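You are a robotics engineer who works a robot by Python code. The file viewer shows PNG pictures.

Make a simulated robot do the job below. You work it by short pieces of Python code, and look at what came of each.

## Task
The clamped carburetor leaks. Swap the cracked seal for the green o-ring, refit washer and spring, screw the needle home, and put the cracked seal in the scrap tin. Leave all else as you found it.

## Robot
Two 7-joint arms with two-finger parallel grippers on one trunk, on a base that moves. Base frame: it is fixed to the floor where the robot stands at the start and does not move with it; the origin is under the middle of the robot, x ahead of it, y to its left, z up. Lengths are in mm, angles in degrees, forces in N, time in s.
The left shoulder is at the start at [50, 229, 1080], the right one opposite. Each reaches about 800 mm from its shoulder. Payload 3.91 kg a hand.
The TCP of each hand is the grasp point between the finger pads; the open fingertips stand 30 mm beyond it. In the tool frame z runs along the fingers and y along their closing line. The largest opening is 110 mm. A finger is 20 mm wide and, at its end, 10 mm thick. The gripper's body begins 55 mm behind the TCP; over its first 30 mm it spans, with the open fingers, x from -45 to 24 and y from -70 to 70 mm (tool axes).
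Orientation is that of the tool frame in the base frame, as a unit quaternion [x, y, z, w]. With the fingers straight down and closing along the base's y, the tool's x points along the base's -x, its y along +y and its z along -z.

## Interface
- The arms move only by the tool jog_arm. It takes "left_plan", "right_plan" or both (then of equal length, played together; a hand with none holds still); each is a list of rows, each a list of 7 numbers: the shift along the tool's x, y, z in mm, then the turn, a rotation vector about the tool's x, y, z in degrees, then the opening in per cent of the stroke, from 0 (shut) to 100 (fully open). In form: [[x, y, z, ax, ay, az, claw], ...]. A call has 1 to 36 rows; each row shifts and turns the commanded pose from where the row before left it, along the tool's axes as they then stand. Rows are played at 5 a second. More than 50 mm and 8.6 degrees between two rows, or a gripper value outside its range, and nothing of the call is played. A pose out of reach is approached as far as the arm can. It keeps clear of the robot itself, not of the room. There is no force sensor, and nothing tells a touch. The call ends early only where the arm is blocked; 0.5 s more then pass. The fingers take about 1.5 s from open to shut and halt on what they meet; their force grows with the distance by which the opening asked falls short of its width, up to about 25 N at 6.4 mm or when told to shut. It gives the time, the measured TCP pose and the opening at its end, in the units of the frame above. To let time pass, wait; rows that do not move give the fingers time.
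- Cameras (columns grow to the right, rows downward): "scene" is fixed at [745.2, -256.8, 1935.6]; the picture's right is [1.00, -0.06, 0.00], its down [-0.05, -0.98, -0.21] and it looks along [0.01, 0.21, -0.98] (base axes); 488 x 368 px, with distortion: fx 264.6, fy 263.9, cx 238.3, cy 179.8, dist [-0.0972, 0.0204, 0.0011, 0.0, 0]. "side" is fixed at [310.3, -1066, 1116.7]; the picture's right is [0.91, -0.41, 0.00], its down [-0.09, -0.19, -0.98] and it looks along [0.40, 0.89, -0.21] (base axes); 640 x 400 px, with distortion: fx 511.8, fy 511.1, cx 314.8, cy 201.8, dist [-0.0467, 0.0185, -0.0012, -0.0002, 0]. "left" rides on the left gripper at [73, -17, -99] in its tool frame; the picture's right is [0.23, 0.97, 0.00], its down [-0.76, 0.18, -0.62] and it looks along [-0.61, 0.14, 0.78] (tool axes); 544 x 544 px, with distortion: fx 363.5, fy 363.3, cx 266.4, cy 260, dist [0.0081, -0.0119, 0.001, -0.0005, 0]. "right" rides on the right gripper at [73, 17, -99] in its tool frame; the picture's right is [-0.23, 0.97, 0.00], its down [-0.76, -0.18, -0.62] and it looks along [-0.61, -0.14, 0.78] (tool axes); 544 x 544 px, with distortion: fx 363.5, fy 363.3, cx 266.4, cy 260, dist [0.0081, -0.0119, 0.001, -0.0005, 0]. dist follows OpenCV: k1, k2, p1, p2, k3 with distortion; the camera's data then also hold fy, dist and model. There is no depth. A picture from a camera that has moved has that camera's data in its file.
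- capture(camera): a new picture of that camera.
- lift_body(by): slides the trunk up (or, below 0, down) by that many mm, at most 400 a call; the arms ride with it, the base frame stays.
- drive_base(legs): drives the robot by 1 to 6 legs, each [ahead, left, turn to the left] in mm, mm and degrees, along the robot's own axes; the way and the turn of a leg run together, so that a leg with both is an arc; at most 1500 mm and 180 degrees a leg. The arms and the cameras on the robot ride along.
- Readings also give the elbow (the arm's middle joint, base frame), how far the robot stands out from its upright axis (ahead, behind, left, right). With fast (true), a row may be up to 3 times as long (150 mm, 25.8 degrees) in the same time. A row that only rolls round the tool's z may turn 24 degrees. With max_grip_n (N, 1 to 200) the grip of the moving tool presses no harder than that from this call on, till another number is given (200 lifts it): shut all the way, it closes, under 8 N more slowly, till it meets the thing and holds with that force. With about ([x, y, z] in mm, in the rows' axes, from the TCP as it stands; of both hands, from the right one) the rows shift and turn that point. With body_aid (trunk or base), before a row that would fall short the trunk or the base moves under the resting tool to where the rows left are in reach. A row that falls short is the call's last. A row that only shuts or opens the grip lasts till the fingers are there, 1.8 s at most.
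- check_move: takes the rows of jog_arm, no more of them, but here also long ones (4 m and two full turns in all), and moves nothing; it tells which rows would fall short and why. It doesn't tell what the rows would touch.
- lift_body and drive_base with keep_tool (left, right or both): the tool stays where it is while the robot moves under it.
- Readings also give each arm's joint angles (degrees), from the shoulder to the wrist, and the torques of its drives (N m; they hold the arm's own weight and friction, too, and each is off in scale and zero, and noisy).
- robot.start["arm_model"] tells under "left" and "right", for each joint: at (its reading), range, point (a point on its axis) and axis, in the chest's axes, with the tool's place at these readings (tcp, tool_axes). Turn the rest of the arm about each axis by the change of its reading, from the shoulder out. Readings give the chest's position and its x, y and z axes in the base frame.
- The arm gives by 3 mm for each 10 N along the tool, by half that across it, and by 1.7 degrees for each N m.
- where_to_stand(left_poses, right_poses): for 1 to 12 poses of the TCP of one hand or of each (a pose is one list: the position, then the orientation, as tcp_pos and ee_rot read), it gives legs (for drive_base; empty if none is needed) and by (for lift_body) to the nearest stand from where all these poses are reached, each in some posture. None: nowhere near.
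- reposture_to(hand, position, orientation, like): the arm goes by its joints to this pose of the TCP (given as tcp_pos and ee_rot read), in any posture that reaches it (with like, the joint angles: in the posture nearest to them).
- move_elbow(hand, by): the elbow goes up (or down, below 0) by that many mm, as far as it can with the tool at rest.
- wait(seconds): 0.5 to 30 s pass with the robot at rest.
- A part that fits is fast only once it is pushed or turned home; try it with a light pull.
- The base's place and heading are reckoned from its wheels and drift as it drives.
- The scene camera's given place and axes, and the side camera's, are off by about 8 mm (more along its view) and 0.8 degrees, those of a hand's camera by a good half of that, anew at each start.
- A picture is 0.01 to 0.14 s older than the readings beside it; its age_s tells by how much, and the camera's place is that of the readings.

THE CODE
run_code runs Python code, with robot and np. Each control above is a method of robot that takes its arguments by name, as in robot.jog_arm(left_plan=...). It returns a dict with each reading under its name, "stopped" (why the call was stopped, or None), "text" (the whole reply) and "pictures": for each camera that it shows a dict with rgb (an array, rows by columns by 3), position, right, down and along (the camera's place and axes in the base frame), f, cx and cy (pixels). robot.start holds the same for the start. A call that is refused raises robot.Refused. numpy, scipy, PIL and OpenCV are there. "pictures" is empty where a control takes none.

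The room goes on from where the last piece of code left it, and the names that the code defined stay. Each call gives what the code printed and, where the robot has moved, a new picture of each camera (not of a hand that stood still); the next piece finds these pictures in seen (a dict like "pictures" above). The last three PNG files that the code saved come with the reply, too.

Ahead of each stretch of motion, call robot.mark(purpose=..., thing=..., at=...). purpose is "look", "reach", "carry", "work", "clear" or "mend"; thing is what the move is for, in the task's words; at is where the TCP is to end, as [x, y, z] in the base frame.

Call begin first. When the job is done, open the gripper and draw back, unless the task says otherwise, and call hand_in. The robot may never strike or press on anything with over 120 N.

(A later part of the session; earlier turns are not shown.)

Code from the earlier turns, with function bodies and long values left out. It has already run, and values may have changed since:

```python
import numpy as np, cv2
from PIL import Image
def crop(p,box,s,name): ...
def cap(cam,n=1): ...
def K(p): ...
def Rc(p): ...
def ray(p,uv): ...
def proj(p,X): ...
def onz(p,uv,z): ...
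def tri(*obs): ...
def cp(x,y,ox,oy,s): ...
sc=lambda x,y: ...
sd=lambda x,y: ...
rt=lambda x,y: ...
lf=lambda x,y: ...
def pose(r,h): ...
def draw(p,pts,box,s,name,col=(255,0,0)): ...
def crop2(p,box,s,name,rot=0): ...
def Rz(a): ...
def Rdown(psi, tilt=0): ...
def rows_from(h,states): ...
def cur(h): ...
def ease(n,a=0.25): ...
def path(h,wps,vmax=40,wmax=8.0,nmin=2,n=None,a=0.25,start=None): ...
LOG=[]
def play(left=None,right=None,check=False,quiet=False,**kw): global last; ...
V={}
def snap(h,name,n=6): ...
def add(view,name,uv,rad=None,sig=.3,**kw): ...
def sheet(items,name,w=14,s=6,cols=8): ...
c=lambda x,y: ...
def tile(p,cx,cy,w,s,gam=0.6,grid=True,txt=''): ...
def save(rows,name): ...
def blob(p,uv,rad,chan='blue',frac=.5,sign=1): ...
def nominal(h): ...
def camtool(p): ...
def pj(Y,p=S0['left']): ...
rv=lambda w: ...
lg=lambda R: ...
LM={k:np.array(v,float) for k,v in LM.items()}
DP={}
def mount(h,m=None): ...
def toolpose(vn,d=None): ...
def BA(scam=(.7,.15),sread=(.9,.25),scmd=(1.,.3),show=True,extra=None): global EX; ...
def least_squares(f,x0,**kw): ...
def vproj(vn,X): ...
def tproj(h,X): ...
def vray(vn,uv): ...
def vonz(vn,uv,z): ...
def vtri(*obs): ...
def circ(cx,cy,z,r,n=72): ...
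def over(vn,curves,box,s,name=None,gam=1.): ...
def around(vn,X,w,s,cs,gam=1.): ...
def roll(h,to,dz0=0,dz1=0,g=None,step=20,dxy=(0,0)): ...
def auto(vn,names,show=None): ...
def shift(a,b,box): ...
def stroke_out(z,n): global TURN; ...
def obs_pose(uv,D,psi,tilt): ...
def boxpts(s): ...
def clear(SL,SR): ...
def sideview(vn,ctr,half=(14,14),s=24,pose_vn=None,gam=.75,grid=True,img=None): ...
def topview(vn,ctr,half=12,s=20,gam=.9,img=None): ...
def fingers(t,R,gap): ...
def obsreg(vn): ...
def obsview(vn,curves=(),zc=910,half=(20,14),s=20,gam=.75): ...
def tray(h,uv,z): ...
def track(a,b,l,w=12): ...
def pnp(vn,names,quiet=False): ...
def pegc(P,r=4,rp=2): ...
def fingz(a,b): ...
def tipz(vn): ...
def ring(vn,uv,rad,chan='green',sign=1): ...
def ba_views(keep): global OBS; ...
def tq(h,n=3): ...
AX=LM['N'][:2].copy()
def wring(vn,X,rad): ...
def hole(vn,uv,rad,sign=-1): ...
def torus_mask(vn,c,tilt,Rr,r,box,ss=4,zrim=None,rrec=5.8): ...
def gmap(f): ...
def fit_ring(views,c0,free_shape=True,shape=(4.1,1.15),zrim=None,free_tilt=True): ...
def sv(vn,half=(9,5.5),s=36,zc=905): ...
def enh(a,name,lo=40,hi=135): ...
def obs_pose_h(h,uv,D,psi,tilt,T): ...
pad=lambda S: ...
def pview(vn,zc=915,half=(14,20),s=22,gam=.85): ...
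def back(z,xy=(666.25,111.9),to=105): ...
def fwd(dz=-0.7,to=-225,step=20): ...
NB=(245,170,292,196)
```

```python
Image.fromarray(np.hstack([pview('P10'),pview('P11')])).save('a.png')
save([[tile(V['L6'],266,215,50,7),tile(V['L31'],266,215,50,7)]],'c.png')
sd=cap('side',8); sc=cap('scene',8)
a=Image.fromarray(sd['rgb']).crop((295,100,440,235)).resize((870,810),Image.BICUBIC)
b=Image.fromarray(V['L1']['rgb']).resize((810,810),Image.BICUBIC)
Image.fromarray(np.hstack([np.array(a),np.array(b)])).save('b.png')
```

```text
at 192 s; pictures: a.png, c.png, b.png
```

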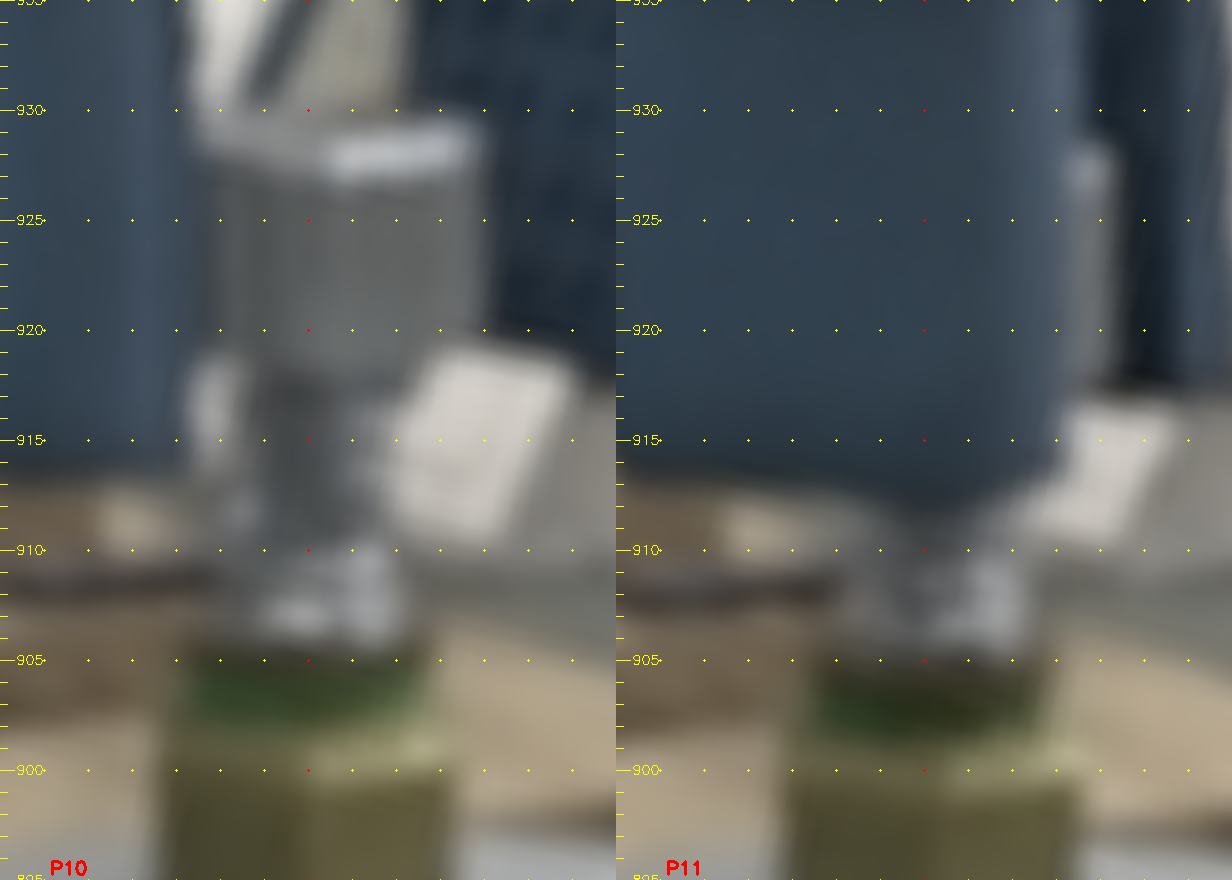

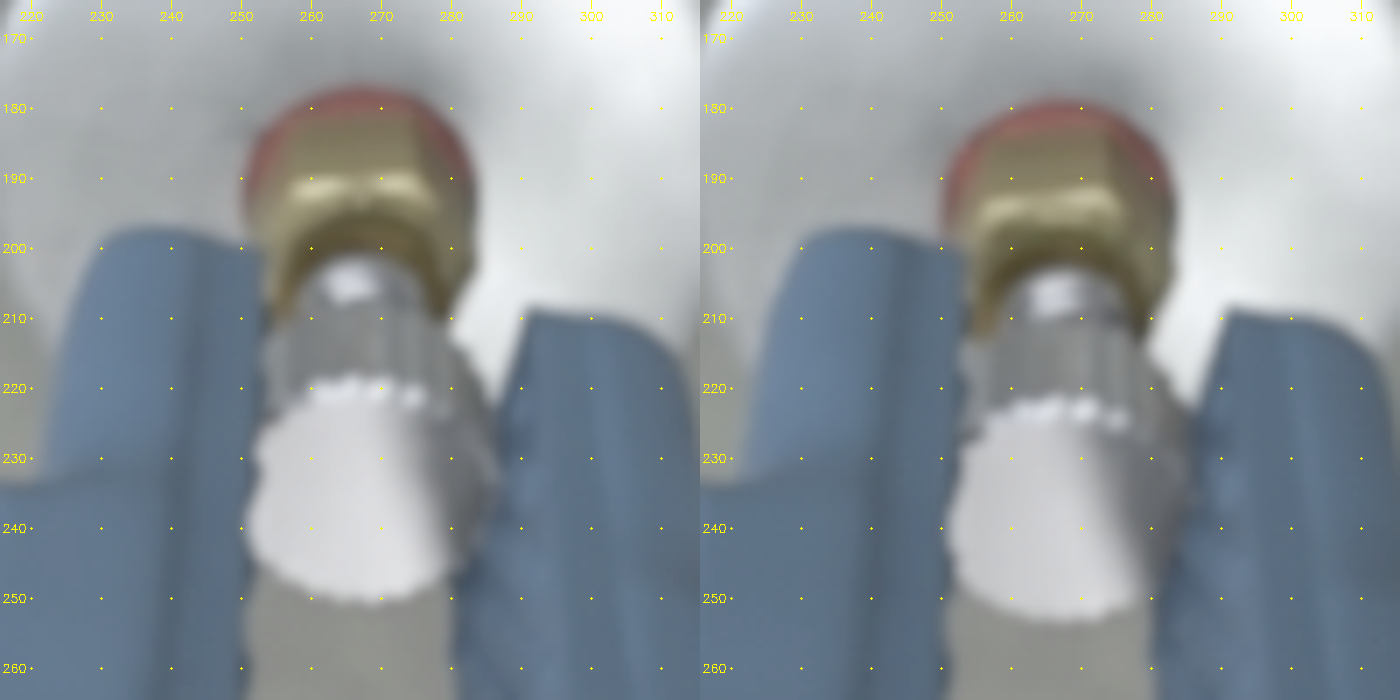

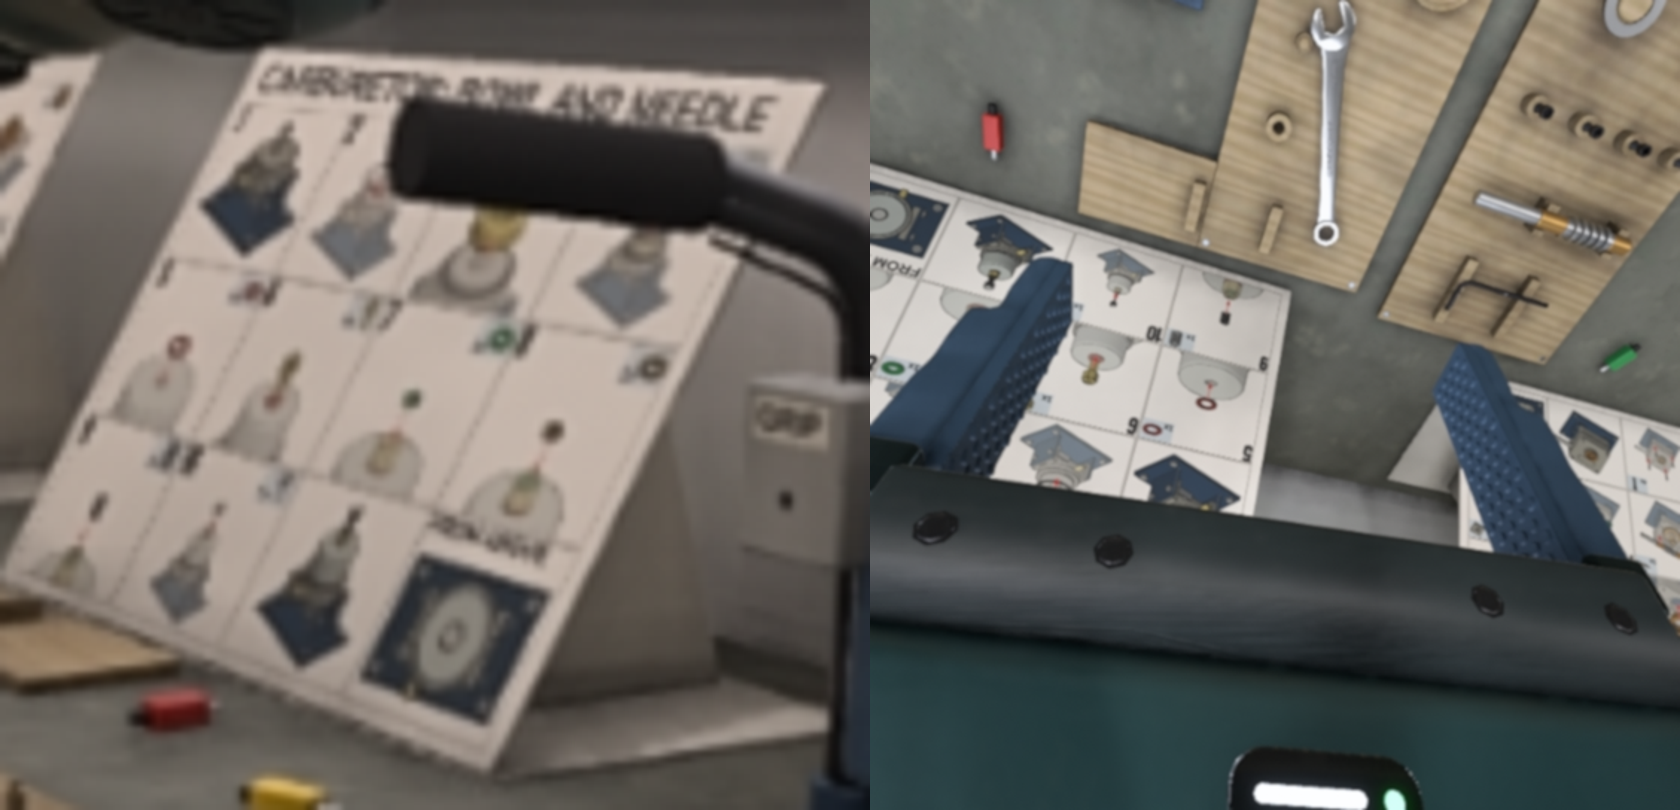

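```python
r=play(left=back(947.8,xy=(666.1,111.9)))
snap('left','L32'); snap('right','P12')
t,R=pnp('L32',['B3','B4','K2'])
a,b=shift('L26','L32',(250,214,284,232)),shift('L26','L32',NB); print('rel',a[0]-b[0])
def piece(to,dz,step=16):
    S=roll('left',to,g=0,step=step); s=cur('left'); f=(s[3]-S[:,3])/(s[3]-to); S[:,2]=s[2]+dz*f; return S
r=play(left=fwd(-0.3,to=-5,step=16))
snap('left','L33')
names=['L33']
for to,nm in [(-115,'L34'),(-225,'L35')]:
    j7=r['left_joint torques'][6]
    if abs(j7-0.09)>0.15: print('torque up',j7); break
    r=play(left=piece(to,-0.3)); snap('left',nm); names.append(nm)
save([[tile(V[k],266,215,45,6,txt=k) for k in names]],'c.png')
```

```text
stopped None clock 196.4 rows 19
left cmd [666.1 111.9 947.8 105.    0.   24. ] read [665.  111.9 948.6] err [-1.1  0.   0.8] rot [ 0.02 -0.16  0.27] gap 26.5
   q [70.8, 34.7, -76.9, 105.9, 75.3, -96.0, 163.9] tq [12.65, 0.13, 5.83, 2.52, -0.18, 0.26, 0.12] chest [262.5, -78.0, 1194.1]
L32 tool [665.99 112.03 947.97] -cmd [-0.11  0.13  0.17] rot [-0.03 -0.11  0.06] px 0.12
rel [-0.1  -2.16]
stopped None clock 199.4 rows 11
left cmd [666.1 111.9 947.5  -5.    0.    0. ] read [665.5 111.5 948.4] err [-0.6 -0.4  0.9] rot [-0.23 -0.1  -0.27] gap 14.4
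   q [76.5, 35.6, -84.0, 105.8, 79.1, -90.9, 54.6] tq [14.07, 1.55, 6.17, 1.93, -0.22, -0.22, 0.01] chest [262.7, -78.2, 1194.6]
stopped None clock 201.7 rows 10
left cmd [ 666.1  111.9  947.2 -115.     0.     0. ] read [665.1 111.5 948.5] err [-1.  -0.4  1.3] rot [-0.19 -0.12  0.35] gap 14.5
   q [80.3, 35.7, -88.2, 106.0, 81.4, -88.3, -54.3] tq [13.55, 0.19, 5.7, 2.78, -0.22, 0.28, -0.11] chest [263.2, -77.4, 1192.7]
torque up -0.11
at 202 s; pictures: scene, left, side, c.png
```

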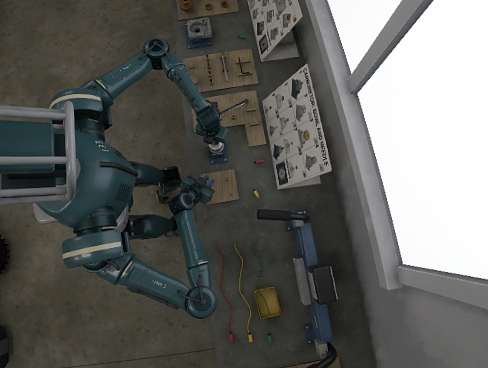

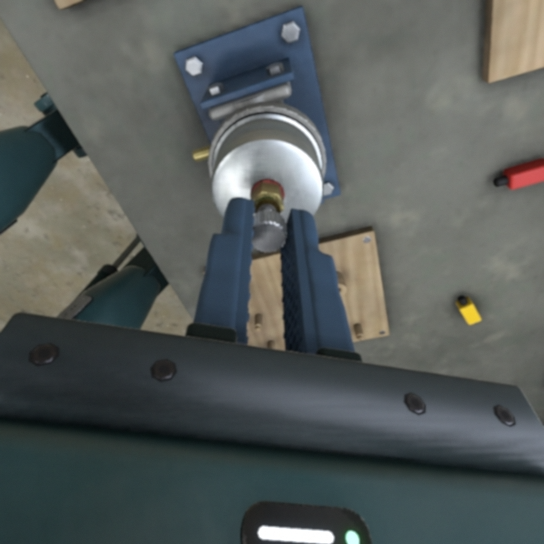

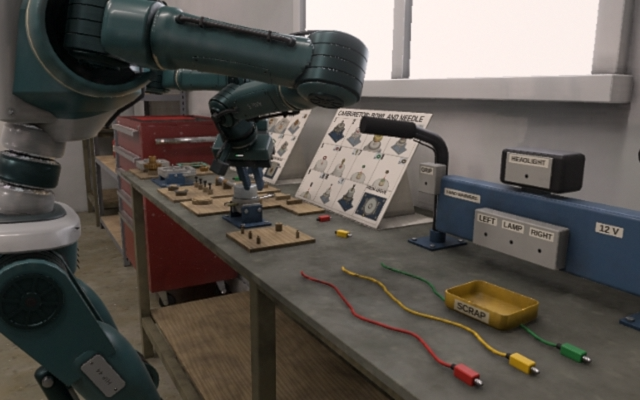

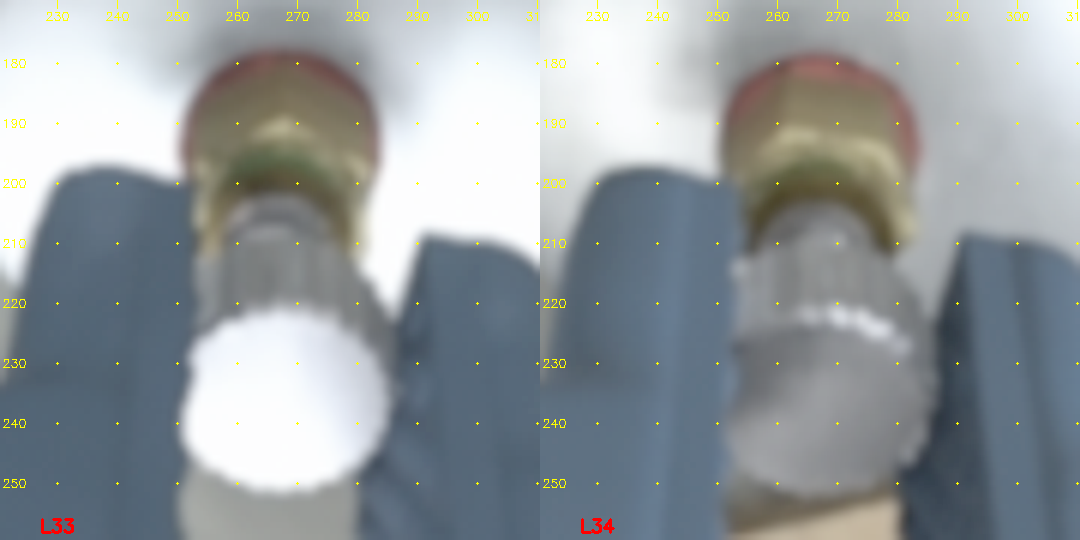

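```python
r=play(left=piece(-155,0,step=8))
snap('left','L35')
print(tq('left',2))
save([[tile(V[k],266,215,45,7,txt=k) for k in ['L34','L35']]],'c.png')
for rr,c in LOG[:22]:
    print(rr['clock'],c['left'].round(1),rr['left_finger_gap'],rr['left_joint torques'][6])
```

```text
stopped None clock 203.2 rows 6
left cmd [ 666.1  111.9  947.2 -155.     0.     0. ] read [665.1 111.4 948.5] err [-1.  -0.5  1.3] rot [-0.05  0.22 -0.18] gap 14.4
   q [82.1, 35.7, -90.2, 105.8, 82.6, -87.1, -94.6] tq [13.6, 0.0, 5.67, 2.24, -0.06, 0.3, -0.04] chest [262.4, -77.3, 1191.5]
(array([13.  ,  0.23,  5.83,  2.1 , -0.09,  0.3 ,  0.06]), array([0.1 , 0.05, 0.  , 0.  , 0.01, 0.01, 0.  ]))
7.8 [ 668.  160. 1045.  -75.    0.   65.] 72.0 0.16
11.0 [ 678.  122. 1005. -150.    0.   48.] 52.5 0.17
14.0 [ 665.5  111.5  968.  -222.     0.    28. ] 31.0 0.15
15.2 [ 665.7  111.5  947.5 -222.     0.    26. ] 28.8 0.14
15.7 [ 665.7  111.5  947.5 -222.     0.     0. ] 14.4 0.14
20.1 [665.7 111.5 948.5 103.    0.    0. ] 14.3 0.18
20.6 [666.  111.9 950.5 103.    0.    0. ] 14.3 0.1
21.3 [666.  111.9 948.5 103.    0.   24. ] 26.2 0.11
25.3 [ 666.   112.1  948.5 -225.     0.    24. ] 26.2 0.1
25.8 [ 666.   112.1  948.5 -225.     0.     0. ] 14.3 0.14
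30.3 [666.  112.1 951.5 105.    0.    0. ] 14.3 0.16
30.9 [666.  112.1 948.9 105.    0.   24. ] 26.5 0.09
34.9 [ 666.   112.1  948.9 -225.     0.    24. ] 26.5 0.15
35.7 [ 666.   112.1  948.9 -225.     0.     0. ] 14.5 0.12
40.1 [666.  112.1 951.7 105.    0.    0. ] 14.5 0.16
40.8 [666.  112.1 949.5 105.    0.   24. ] 26.3 0.1
44.9 [ 666.   112.1  949.5 -225.     0.    24. ] 26.3 0.07
45.4 [ 666.   112.1  949.5 -225.     0.     0. ] 14.4 0.11
49.9 [666.  112.1 952.3 105.    0.    0. ] 14.4 0.18
50.8 [666.  112.1 949.9 105.    0.   24. ] 26.3 0.12
54.8 [ 666.   112.1  949.9 -225.     0.    24. ] 26.3 0.05
55.3 [ 666.   112.1  949.9 -225.     0.     0. ] 14.5 0.13
at 204 s; pictures: scene, left, side, c.png
```

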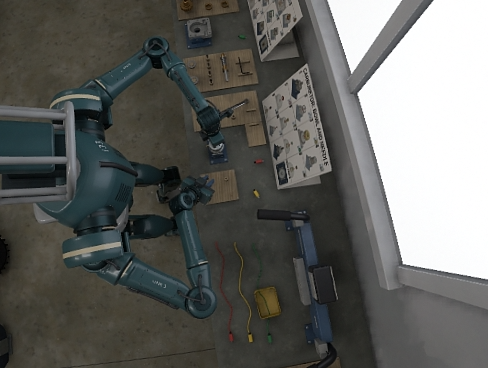

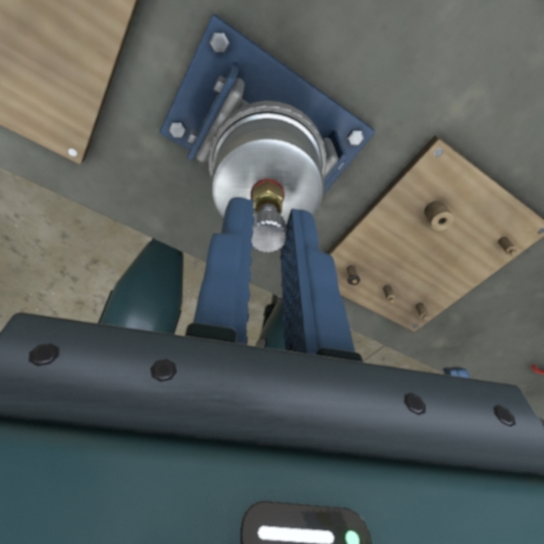

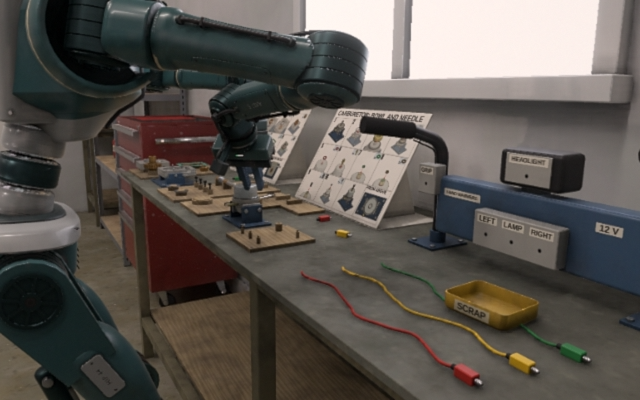

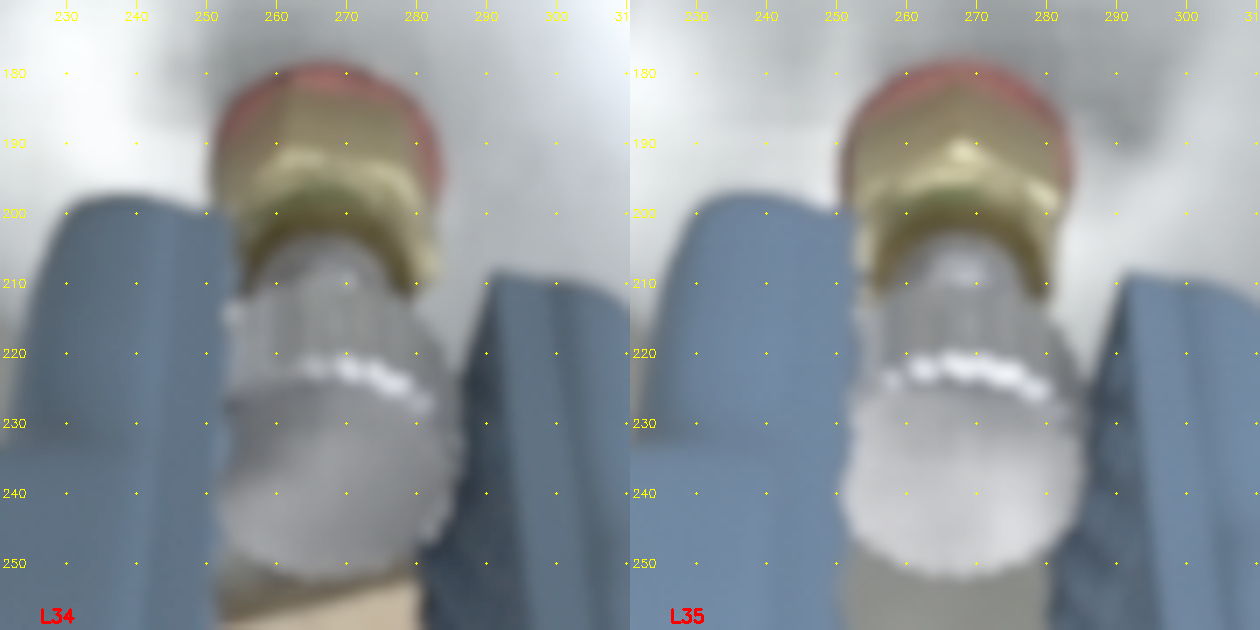

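```python
r=play(left=piece(-222,0.3,step=14))
snap('left','L36',10)
a,b=shift('L6','L36',(256,214,270,230)),shift('L6','L36',NB); print('closed',a,b,'rel',a[0]-b[0])
s=cur('left'); s[5]=26
robot.mark(purpose='clear',thing='needle',at=[666.1,111.9,947.5])
r=play(left=[s])
snap('left','L37',10); snap('right','P13',10)
a,b=shift('L5','L37',(246,214,286,254)),shift('L5','L37',NB); print('open',a,b,'rel',a[0]-b[0])
save([[tile(V[k],266,215,45,7,txt=k) for k in ['L5','L37']],[tile(V[k],266,215,45,7,txt=k) for k in ['L6','L36']]],'c.png')
Image.fromarray(np.hstack([pview('P12'),pview('P13')])).save('a.png')
```

```text
stopped None clock 206.0 rows 8
left cmd [ 666.1  111.9  947.5 -222.     0.     0. ] read [667.4 112.3 948.3] err [1.3 0.4 0.8] rot [0.15 0.07 0.27] gap 14.4
   q [82.7, 35.4, -92.0, 105.6, 82.6, -85.8, -161.1] tq [13.66, 0.07, 5.73, 2.21, -0.03, 0.3, 0.01] chest [263.1, -77.4, 1197.7]
closed (array([-1.19,  2.47], dtype=float32), 0.989) (array([-0.3,  1.9], dtype=float32), 0.965) rel [-0.89  0.57]
stopped None clock 206.6 rows 1
left cmd [ 666.1  111.9  947.5 -222.     0.    26. ] read [667.2 112.8 948.2] err [1.1 0.9 0.7] rot [0.15 0.07 0.16] gap 28.7
   q [82.7, 35.6, -92.0, 105.6, 82.6, -85.8, -161.2] tq [13.0, 0.62, 5.98, 2.14, -0.08, 0.26, 0.11] chest [263.1, -77.4, 1197.7]
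open (array([2.82, 1.79], dtype=float32), 0.994) (array([2.69, 1.53], dtype=float32), 0.957) rel [0.13 0.26]
at 207 s; pictures: scene, left, side, c.png, a.png
```

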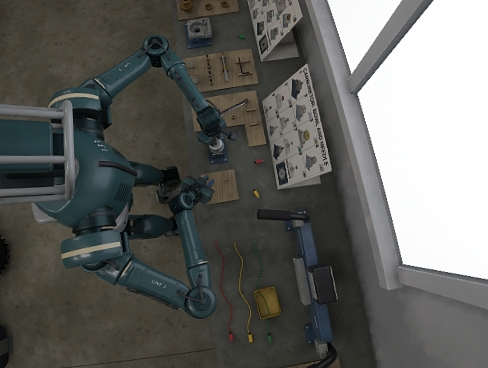

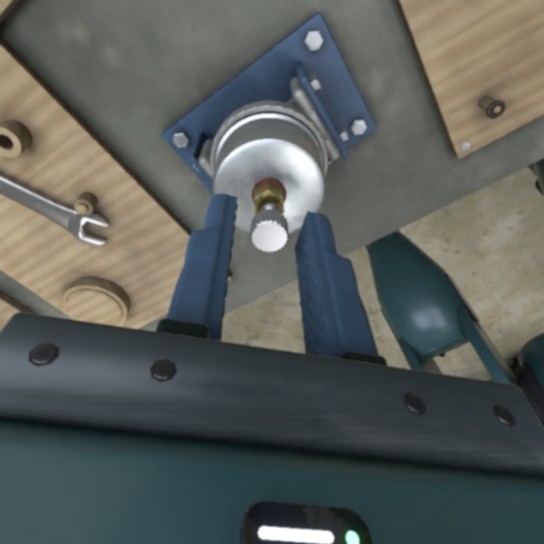

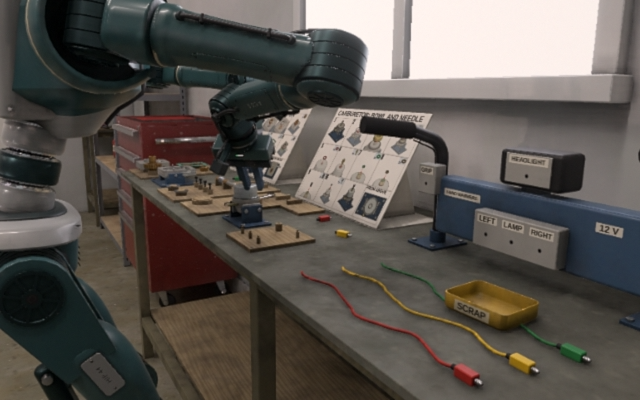

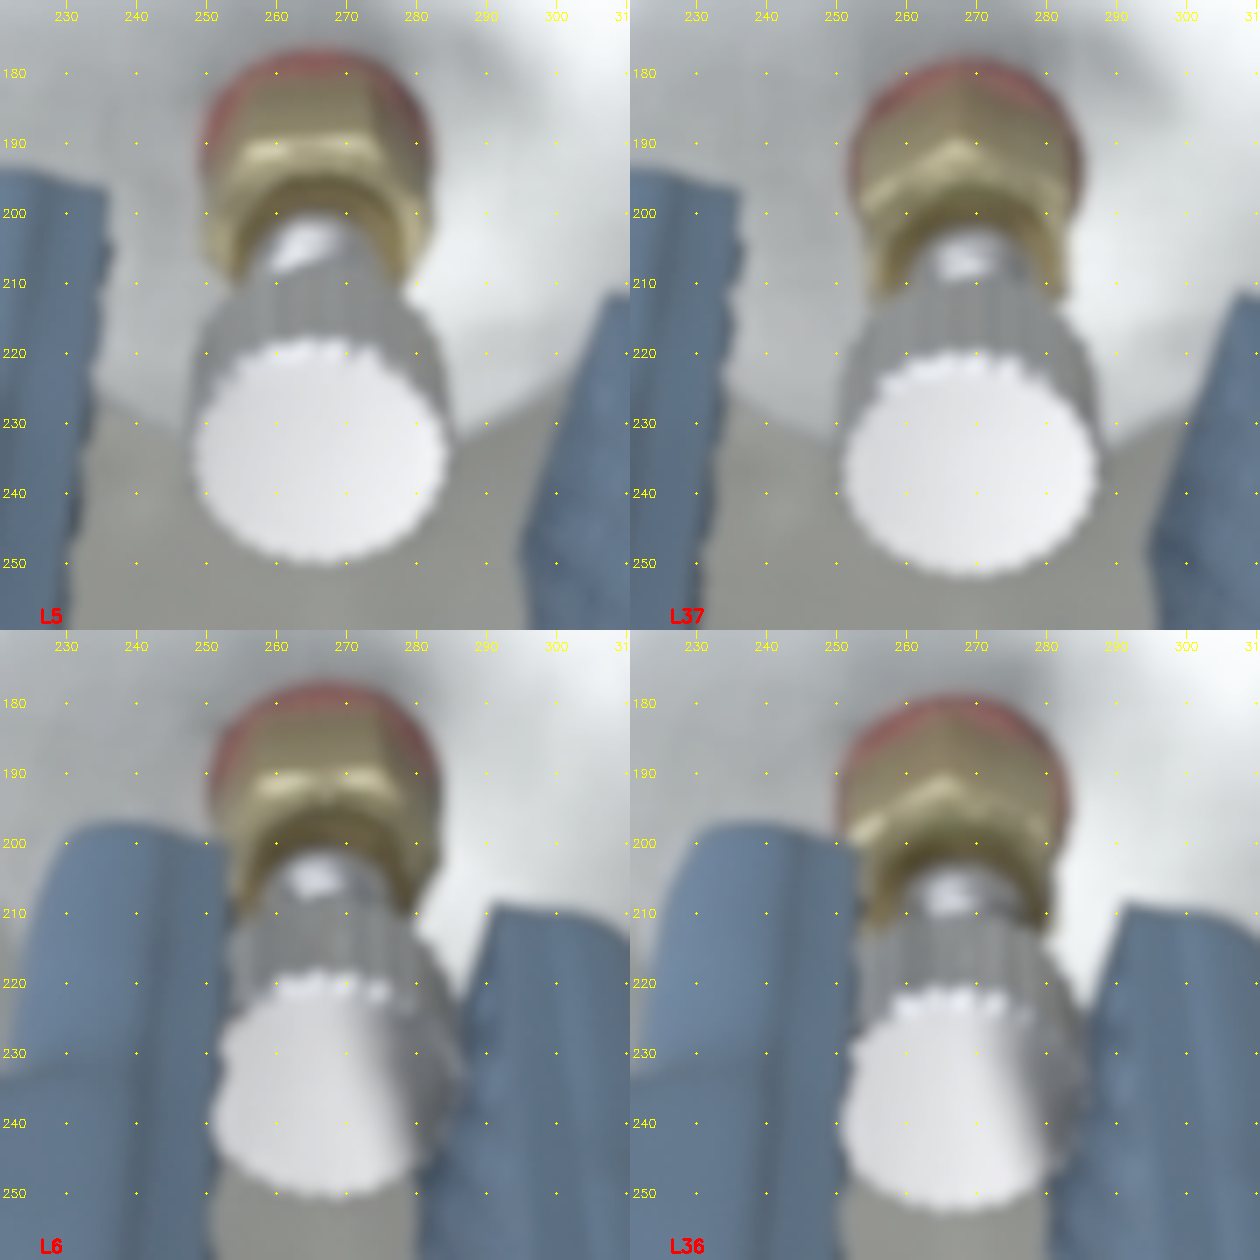

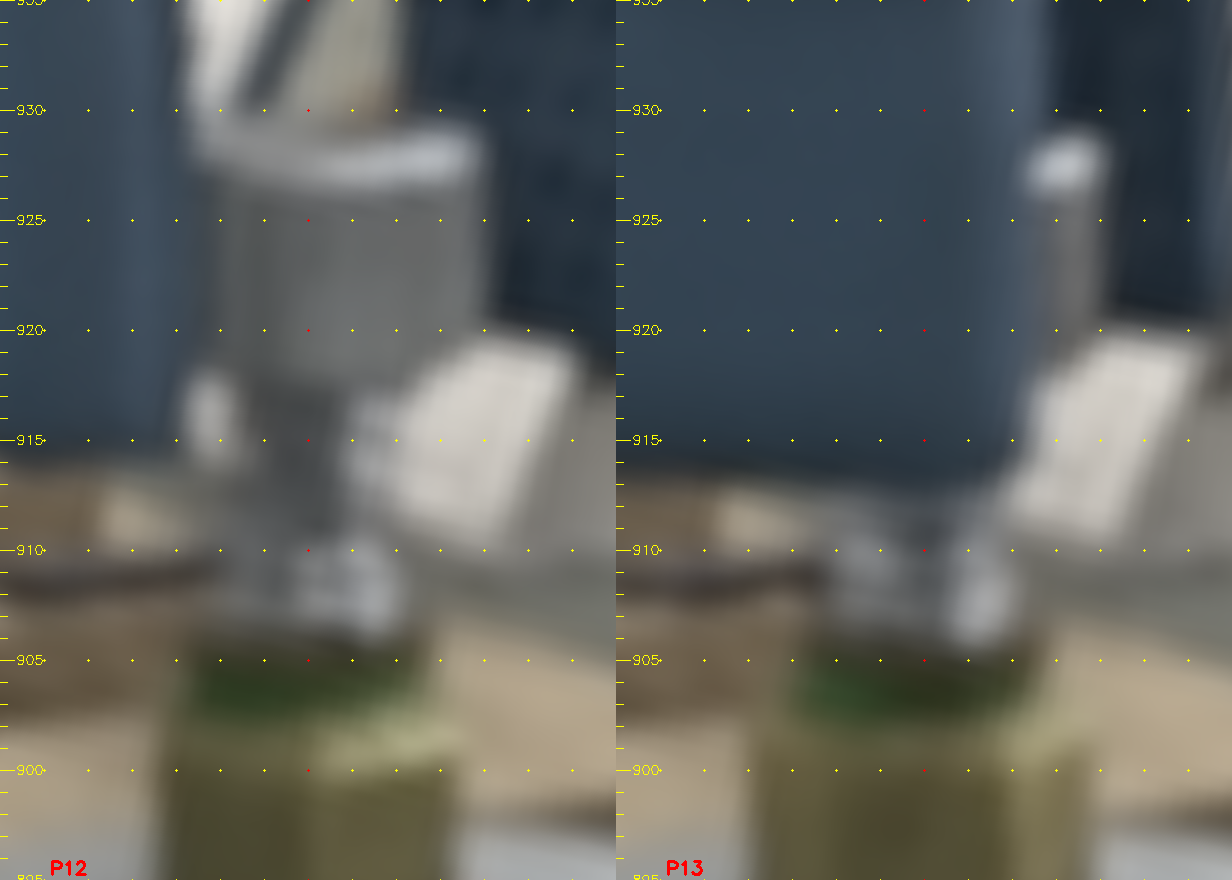

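```python
for k in ['L5','L6','L9','L12','L14','L16','L25','L27','L29','L31','L33','L34','L35','L36','L37']:
    try:
        names=[l for l in ['B1','B2','B3','B4'] ]
        uv=[vproj(k,LM[l]).round(0) for l in names]
        print(k,V[k]['cmd'][3],uv, k in DP)
    except Exception as e: print(k,e)
def polar(vn,c,z,r0=4,r1=10,s=20,na=720):
    a=np.radians(np.arange(na)*360/na); rr=np.arange(r0,r1,1/s)
    X=np.stack([c[0]+rr[:,None]*np.cos(a),c[1]+rr[:,None]*np.sin(a),np.full((len(rr),na),z)],-1)
    uv=vproj(vn,X).astype(np.float32)
    return cv2.remap(V[vn]['f32'].astype(np.float32),uv[...,0],uv[...,1],cv2.INTER_CUBIC)
save([[tile(V[k],267,215,40,8,txt=k,gam=.9,grid=False) for k in ['L32','L33','L34']],[tile(V[k],267,215,40,8,txt=k,gam=.9,grid=False) for k in ['L35','L36','L37']]],'c.png')
```

```text
L5 -222.0 [array([232., 204.]), array([177., 139.]), array([311.,  38.]), array([357., 125.])] True
L6 -222.0 [array([233., 204.]), array([178., 139.]), array([312.,  39.]), array([358., 126.])] True
L9 -225.00000000000006 [array([237., 205.]), array([180., 144.]), array([308.,  37.]), array([358., 121.])] False
L12 -225.00000000000003 [array([238., 204.]), array([181., 143.]), array([307.,  35.]), array([358., 119.])] False
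L14 -225.00000000000006 [array([237., 204.]), array([180., 143.]), array([306.,  35.]), array([357., 119.])] False
L16 -225.00000000000003 [array([238., 206.]), array([180., 145.]), array([306.,  38.]), array([357., 121.])] False
L25 -225.0 [array([237., 205.]), array([180., 145.]), array([305.,  36.]), array([357., 120.])] False
L27 -224.99999999999997 [array([236., 207.]), array([178., 146.]), array([305.,  38.]), array([356., 122.])] False
L29 -224.99999999999994 [array([237., 206.]), array([180., 145.]), array([307.,  37.]), array([358., 121.])] False
L31 -224.99999999999997 [array([237., 206.]), array([179., 145.]), array([307.,  37.]), array([358., 122.])] False
L33 -4.999999999999988 [array([353.,  91.]), array([337., 179.]), array([194., 173.]), array([185.,  83.])] False
L34 -115.0 [array([194.,  66.]), array([291.,  32.]), array([327., 189.]), array([250., 210.])] False
L35 -155.0 [array([176., 130.]), array([218.,  42.]), array([355., 138.]), array([303., 204.])] False
L36 -222.0 [array([233., 205.]), array([179., 141.]), array([312.,  42.]), array([358., 128.])] False
L37 -222.0 [array([233., 205.]), array([179., 140.]), array([313.,  40.]), array([358., 127.])] False
at 207 s; pictures: c.png
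```

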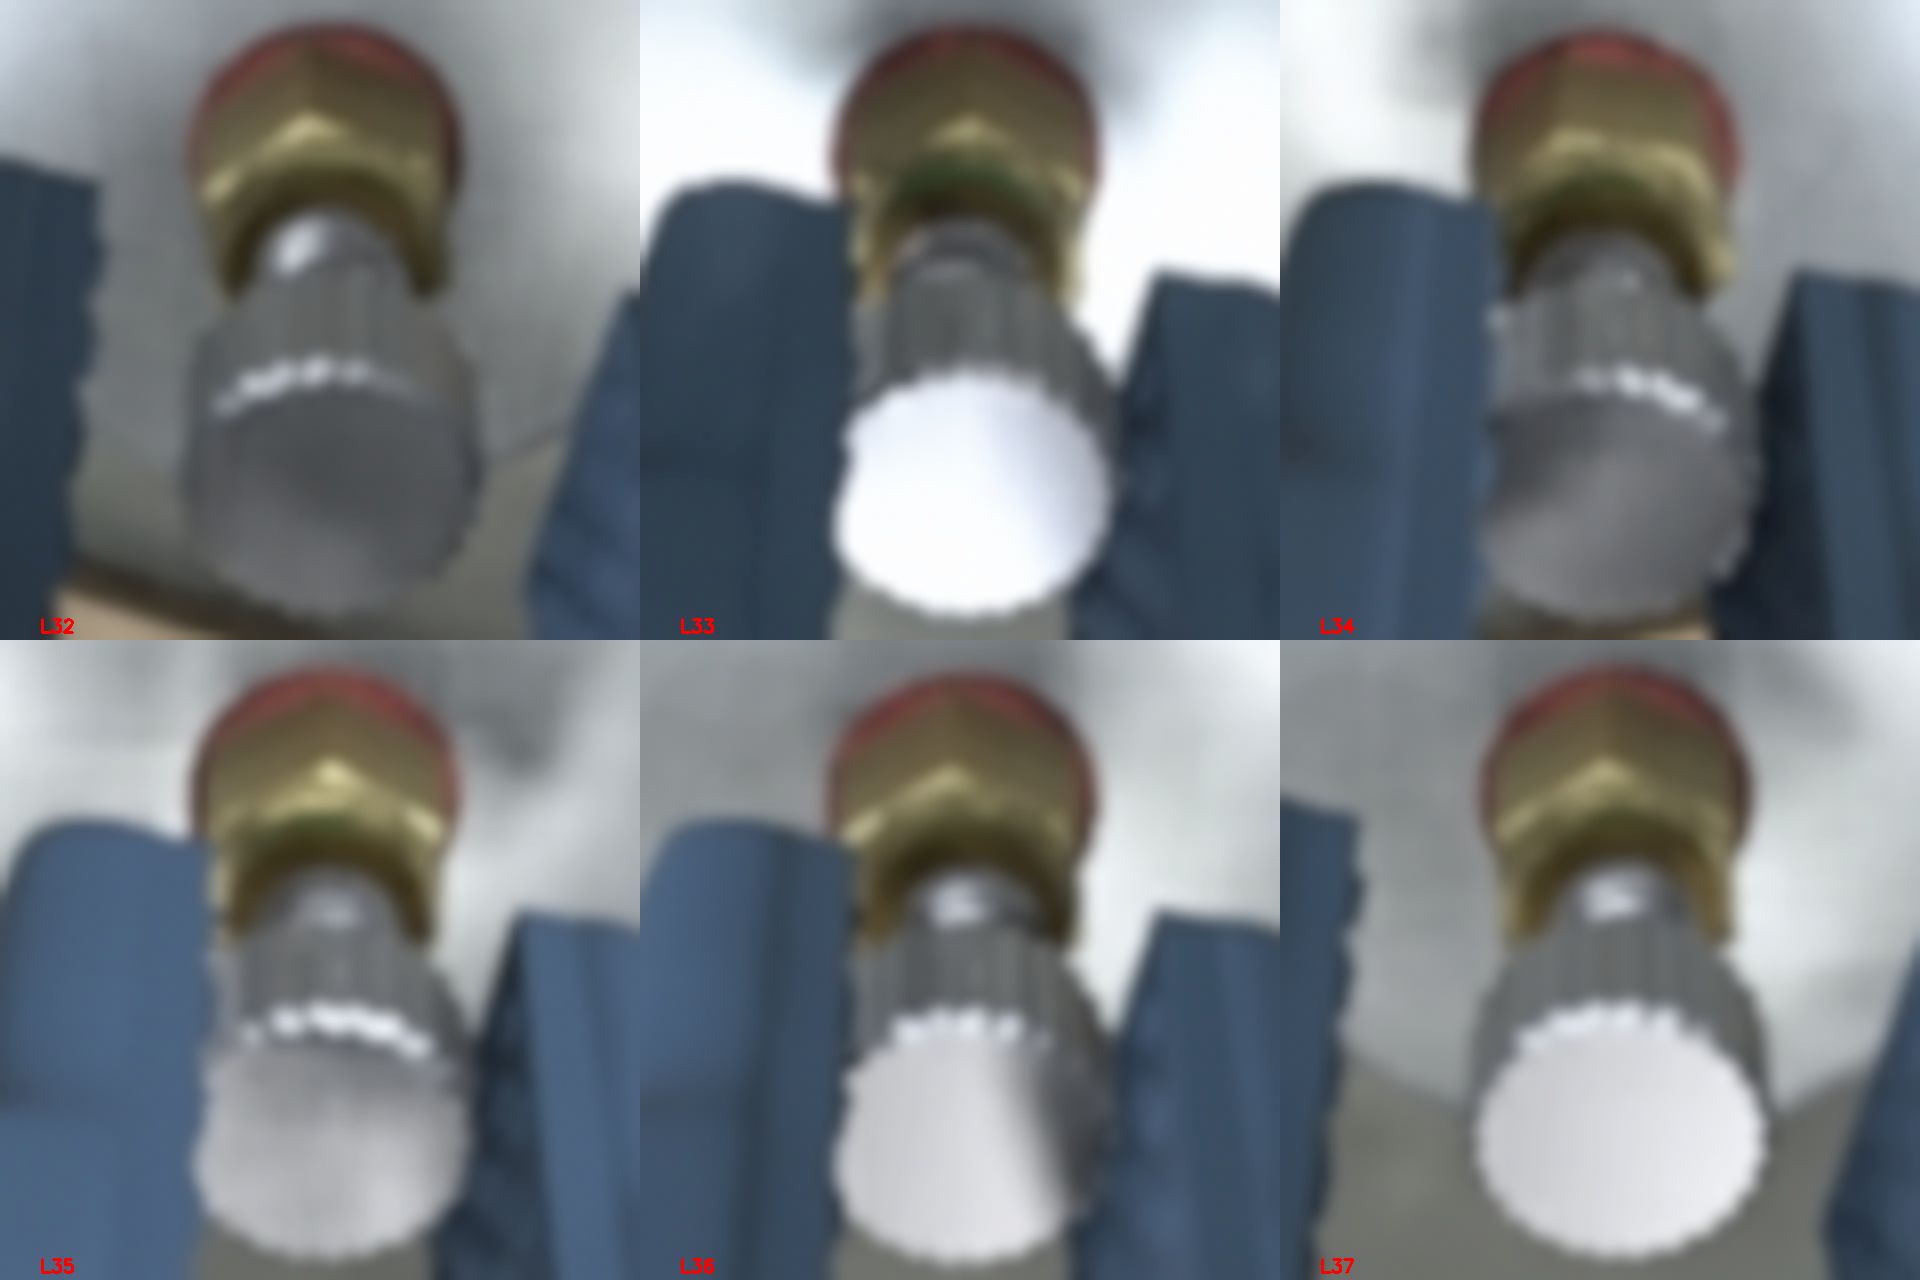

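```python
VB={'L5':['B2','B3','B4'],'L6':['B2','B3','B4'],'L9':['B2','B3','B4'],'L12':['B2','B3','B4'],'L14':['B2','B3','B4'],'L16':['B2','B3','B4'],'L25':['B2','B3','B4'],'L27':['B2','B3','B4'],'L29':['B2','B3','B4'],'L31':['B2','B3','B4'],'L33':['B1','B2','B3','B4'],'L34':['B1','B2'],'L35':['B1','B2','B3'],'L36':['B2','B3','B4'],'L37':['B2','B3','B4']}
for k,n in VB.items():
    if k in ('L5','L6'): print(k,toolpose(k)[0]); continue
    try: pnp(k,n)
    except Exception as e: print(k,e)
def camaz(vn):
    t,R=toolpose(vn); tc,M=mount('left'); c=t+R@tc; return np.degrees(np.arctan2(c[1]-AX[1],c[0]-AX[0]))
def unwrap(vn,r,z0,z1,half=70,sa=6,sz=14,c=None):
    c=AX if c is None else c
    az=camaz(vn); a=np.radians(az+np.arange(-half,half,1/sa)); z=np.arange(z1,z0,-1/sz)
    X=np.stack([np.broadcast_to(c[0]+r*np.cos(a),(len(z),len(a))),np.broadcast_to(c[1]+r*np.sin(a),(len(z),len(a))),np.broadcast_to(z[:,None],(len(z),len(a)))],-1)
    uv=vproj(vn,X).astype(np.float32)
    return cv2.remap(V[vn]['f32'].astype(np.float32),uv[...,0],uv[...,1],cv2.INTER_CUBIC),np.degrees(a),z
rows=[]
for k in ['L5','L6','L31','L32','L33','L34','L35','L36','L37']:
    im,a,z=unwrap(k,8,919,929)
    g=im.mean(2); from scipy.ndimage import gaussian_filter1d as gf
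    hp=g-gf(g,50,axis=1); hp=hp/np.maximum(gf(np.abs(hp),60,axis=1),1.5)
    o=np.clip(128+60*hp,0,255).astype(np.uint8); o=np.dstack([o]*3)
    i8=np.clip(im,0,255).astype(np.uint8); cv2.putText(i8,'%s az %.1f'%(k,camaz(k)),(5,20),0,.6,(255,0,0),2)
    rows.append([i8,o])
save(rows,'c.png')
```

```text
L5 [665.32 111.57 947.75]
L6 [665.71 111.98 947.58]
L9 tool [665.97 112.14 948.64] -cmd [-0.03  0.04  0.14] rot [ 0.15 -0.06 -0.07] px 0.06
L12 tool [665.99 112.34 949.27] -cmd [-0.01  0.24  0.37] rot [ 0.12 -0.05 -0.2 ] px 0.08
L14 tool [665.86 112.5  949.79] -cmd [-0.14  0.4   0.29] rot [-0.11  0.04 -0.21] px 0.1
L16 tool [665.82 112.06 949.57] -cmd [-0.18 -0.04 -0.33] rot [ 0.11 -0.02 -0.32] px 0.17
L25 tool [665.85 111.89 949.62] -cmd [-0.4  -0.02  1.42] rot [ 0.12  0.07 -0.71] px 0.09
L27 tool [665.92 111.56 948.61] -cmd [-0.33 -0.34  0.51] rot [-0.02 -0.07 -0.2 ] px 0.19
L29 tool [666.04 111.88 948.12] -cmd [-0.21 -0.02  1.02] rot [-0.02  0.1  -0.28] px 0.19
L31 tool [666.16 111.6  946.77] -cmd [ 0.06 -0.3   0.17] rot [ 0.06  0.02 -0.1 ] px 0.14
L33 tool [666.38 111.38 947.5 ] -cmd [ 0.28 -0.52  0.  ] rot [-0.21  0.04 -0.2 ] px 0.28
L34 tool [665.98 111.63 947.58] -cmd [-0.12 -0.27  0.38] rot [-0.1  -0.09  0.24] px 0.06
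L35 tool [666.27 111.34 947.44] -cmd [ 0.17 -0.56  0.24] rot [-0.03  0.14 -0.11] px 0.23
L36 tool [666.61 111.37 947.71] -cmd [ 0.51 -0.53  0.21] rot [0.11 0.11 0.15] px 0.1
L37 tool [666.53 112.18 947.54] -cmd [0.43 0.28 0.04] rot [0.15 0.07 0.1 ] px 0.08
at 207 s; pictures: c.png
```

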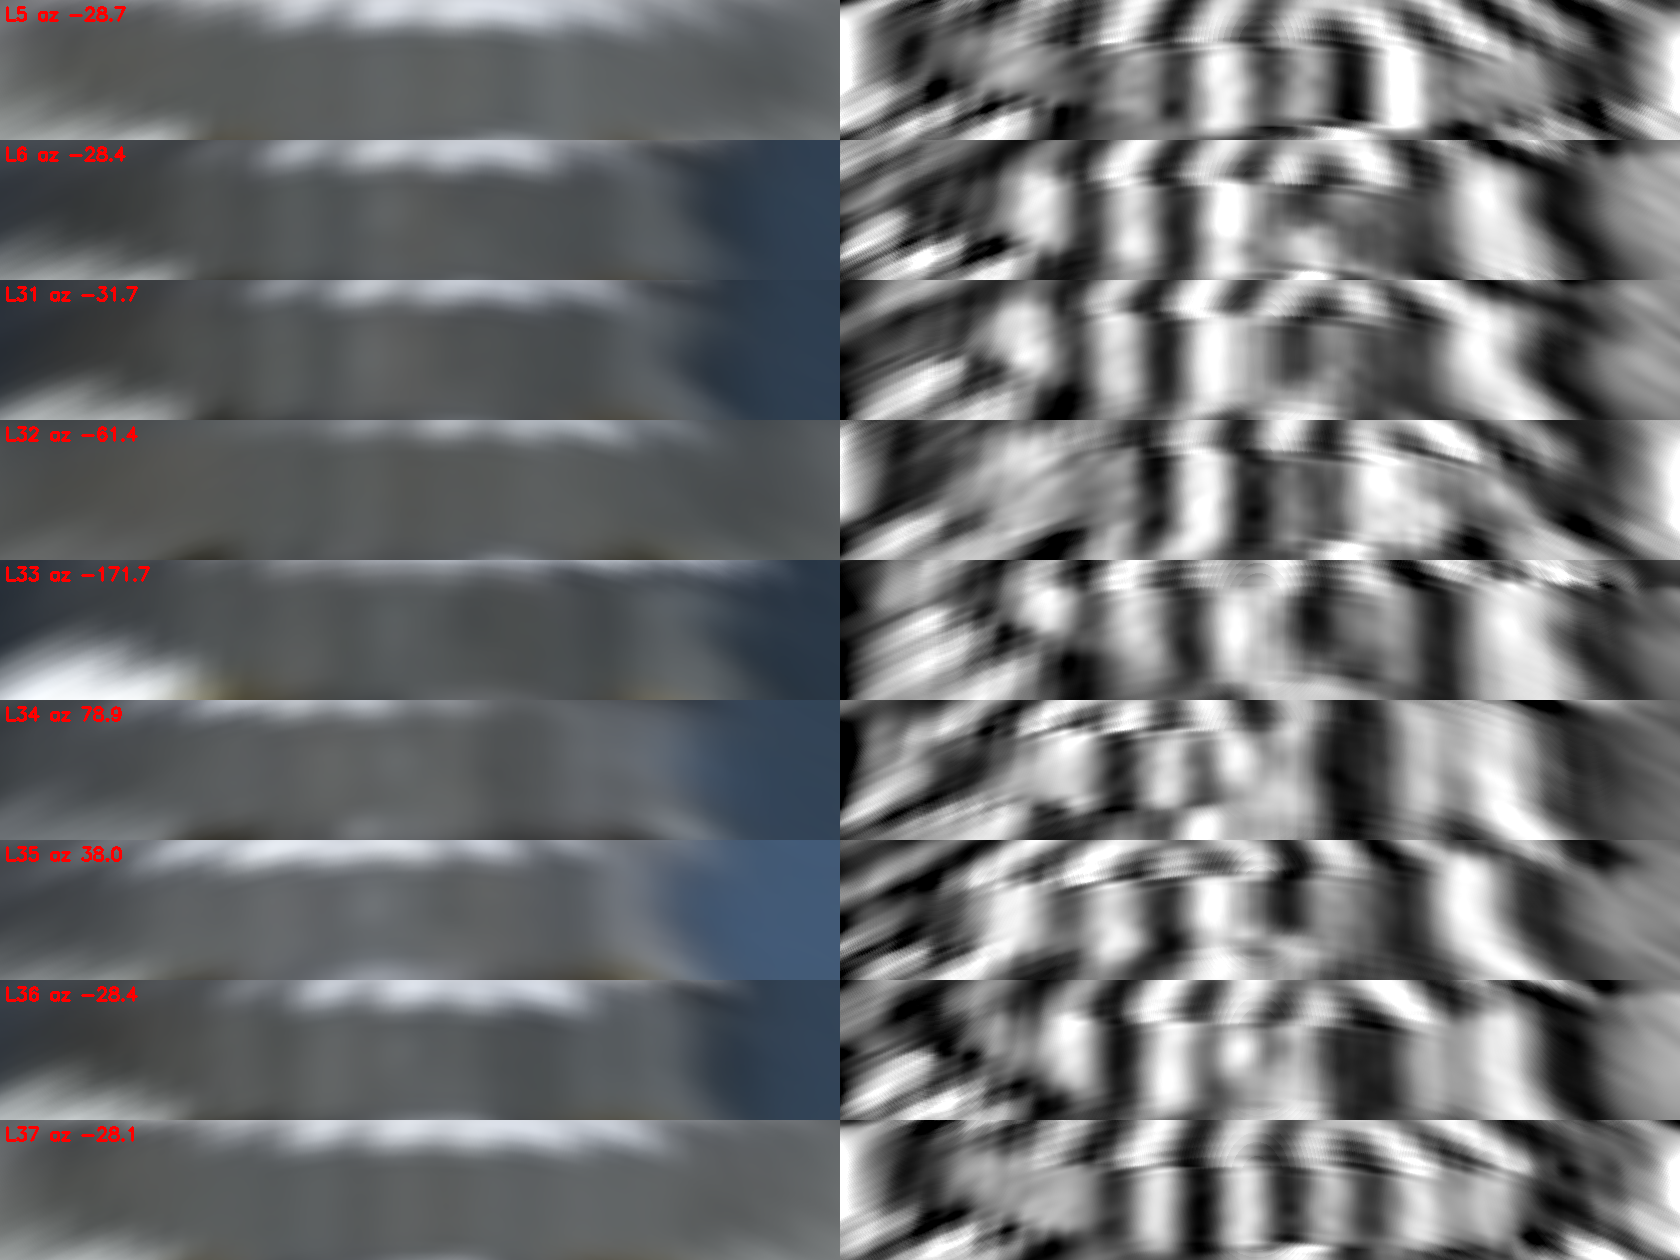

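```python
def flowfit(a,b,verbose=True):
    pts=[('B2',LM['B2'],13),('B3',LM['B3'],14),('B4',LM['B4'],13),('S1',LM['S1'],12),('K',np.array([618.6,-18.4,820]),16)]
    obs=[]
    for nm,X,w in pts:
        u,v=vproj(a,X).round().astype(int)
        try:
            s,cc=shift(a,b,(u-w,v-w,u+w,v+w)); obs.append((nm,X,s,cc))
        except Exception as e: pass
    return obs
A,B='L5','L37'
for o in flowfit(A,B): print(o, vproj(B,o[1])-vproj(A,o[1]))
# overlay of circles to find the heights of static edges
im=over('L37',[circ(*AX,891,9.3),circ(*AX,885,27),circ(*AX,927.3,7.3),circ(*AX,903,8.3),circ(*AX,840,34)],(190,80,350,270),6)
im2=over('L5',[circ(*AX,891,9.3),circ(*AX,885,27),circ(*AX,927.3,7.3),circ(*AX,903,8.3),circ(*AX,840,34)],(190,80,350,270),6)
Image.fromarray(np.hstack([im2,im])).save('c.png')
```

```text
('B2', array([691.24, 166.27, 807.56]), array([2.44, 0.73]), 0.996) [2.46 0.72]
('B3', array([701.26,  62.63, 807.65]), array([2.92, 1.44]), 0.998) [2.95 1.47]
('B4', array([641.37,  56.72, 807.59]), array([2.5 , 1.32]), 0.994) [2.37 1.38]
('S1', array([593.97,  -2.81, 807.54]), array([2.27, 1.72]), 0.992) [2.26 1.7 ]
('K', array([618.6, -18.4, 820. ]), array([4.91, 3.6 ]), 0.73) [2.59 1.97]
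at 207 s; pictures: c.png
```

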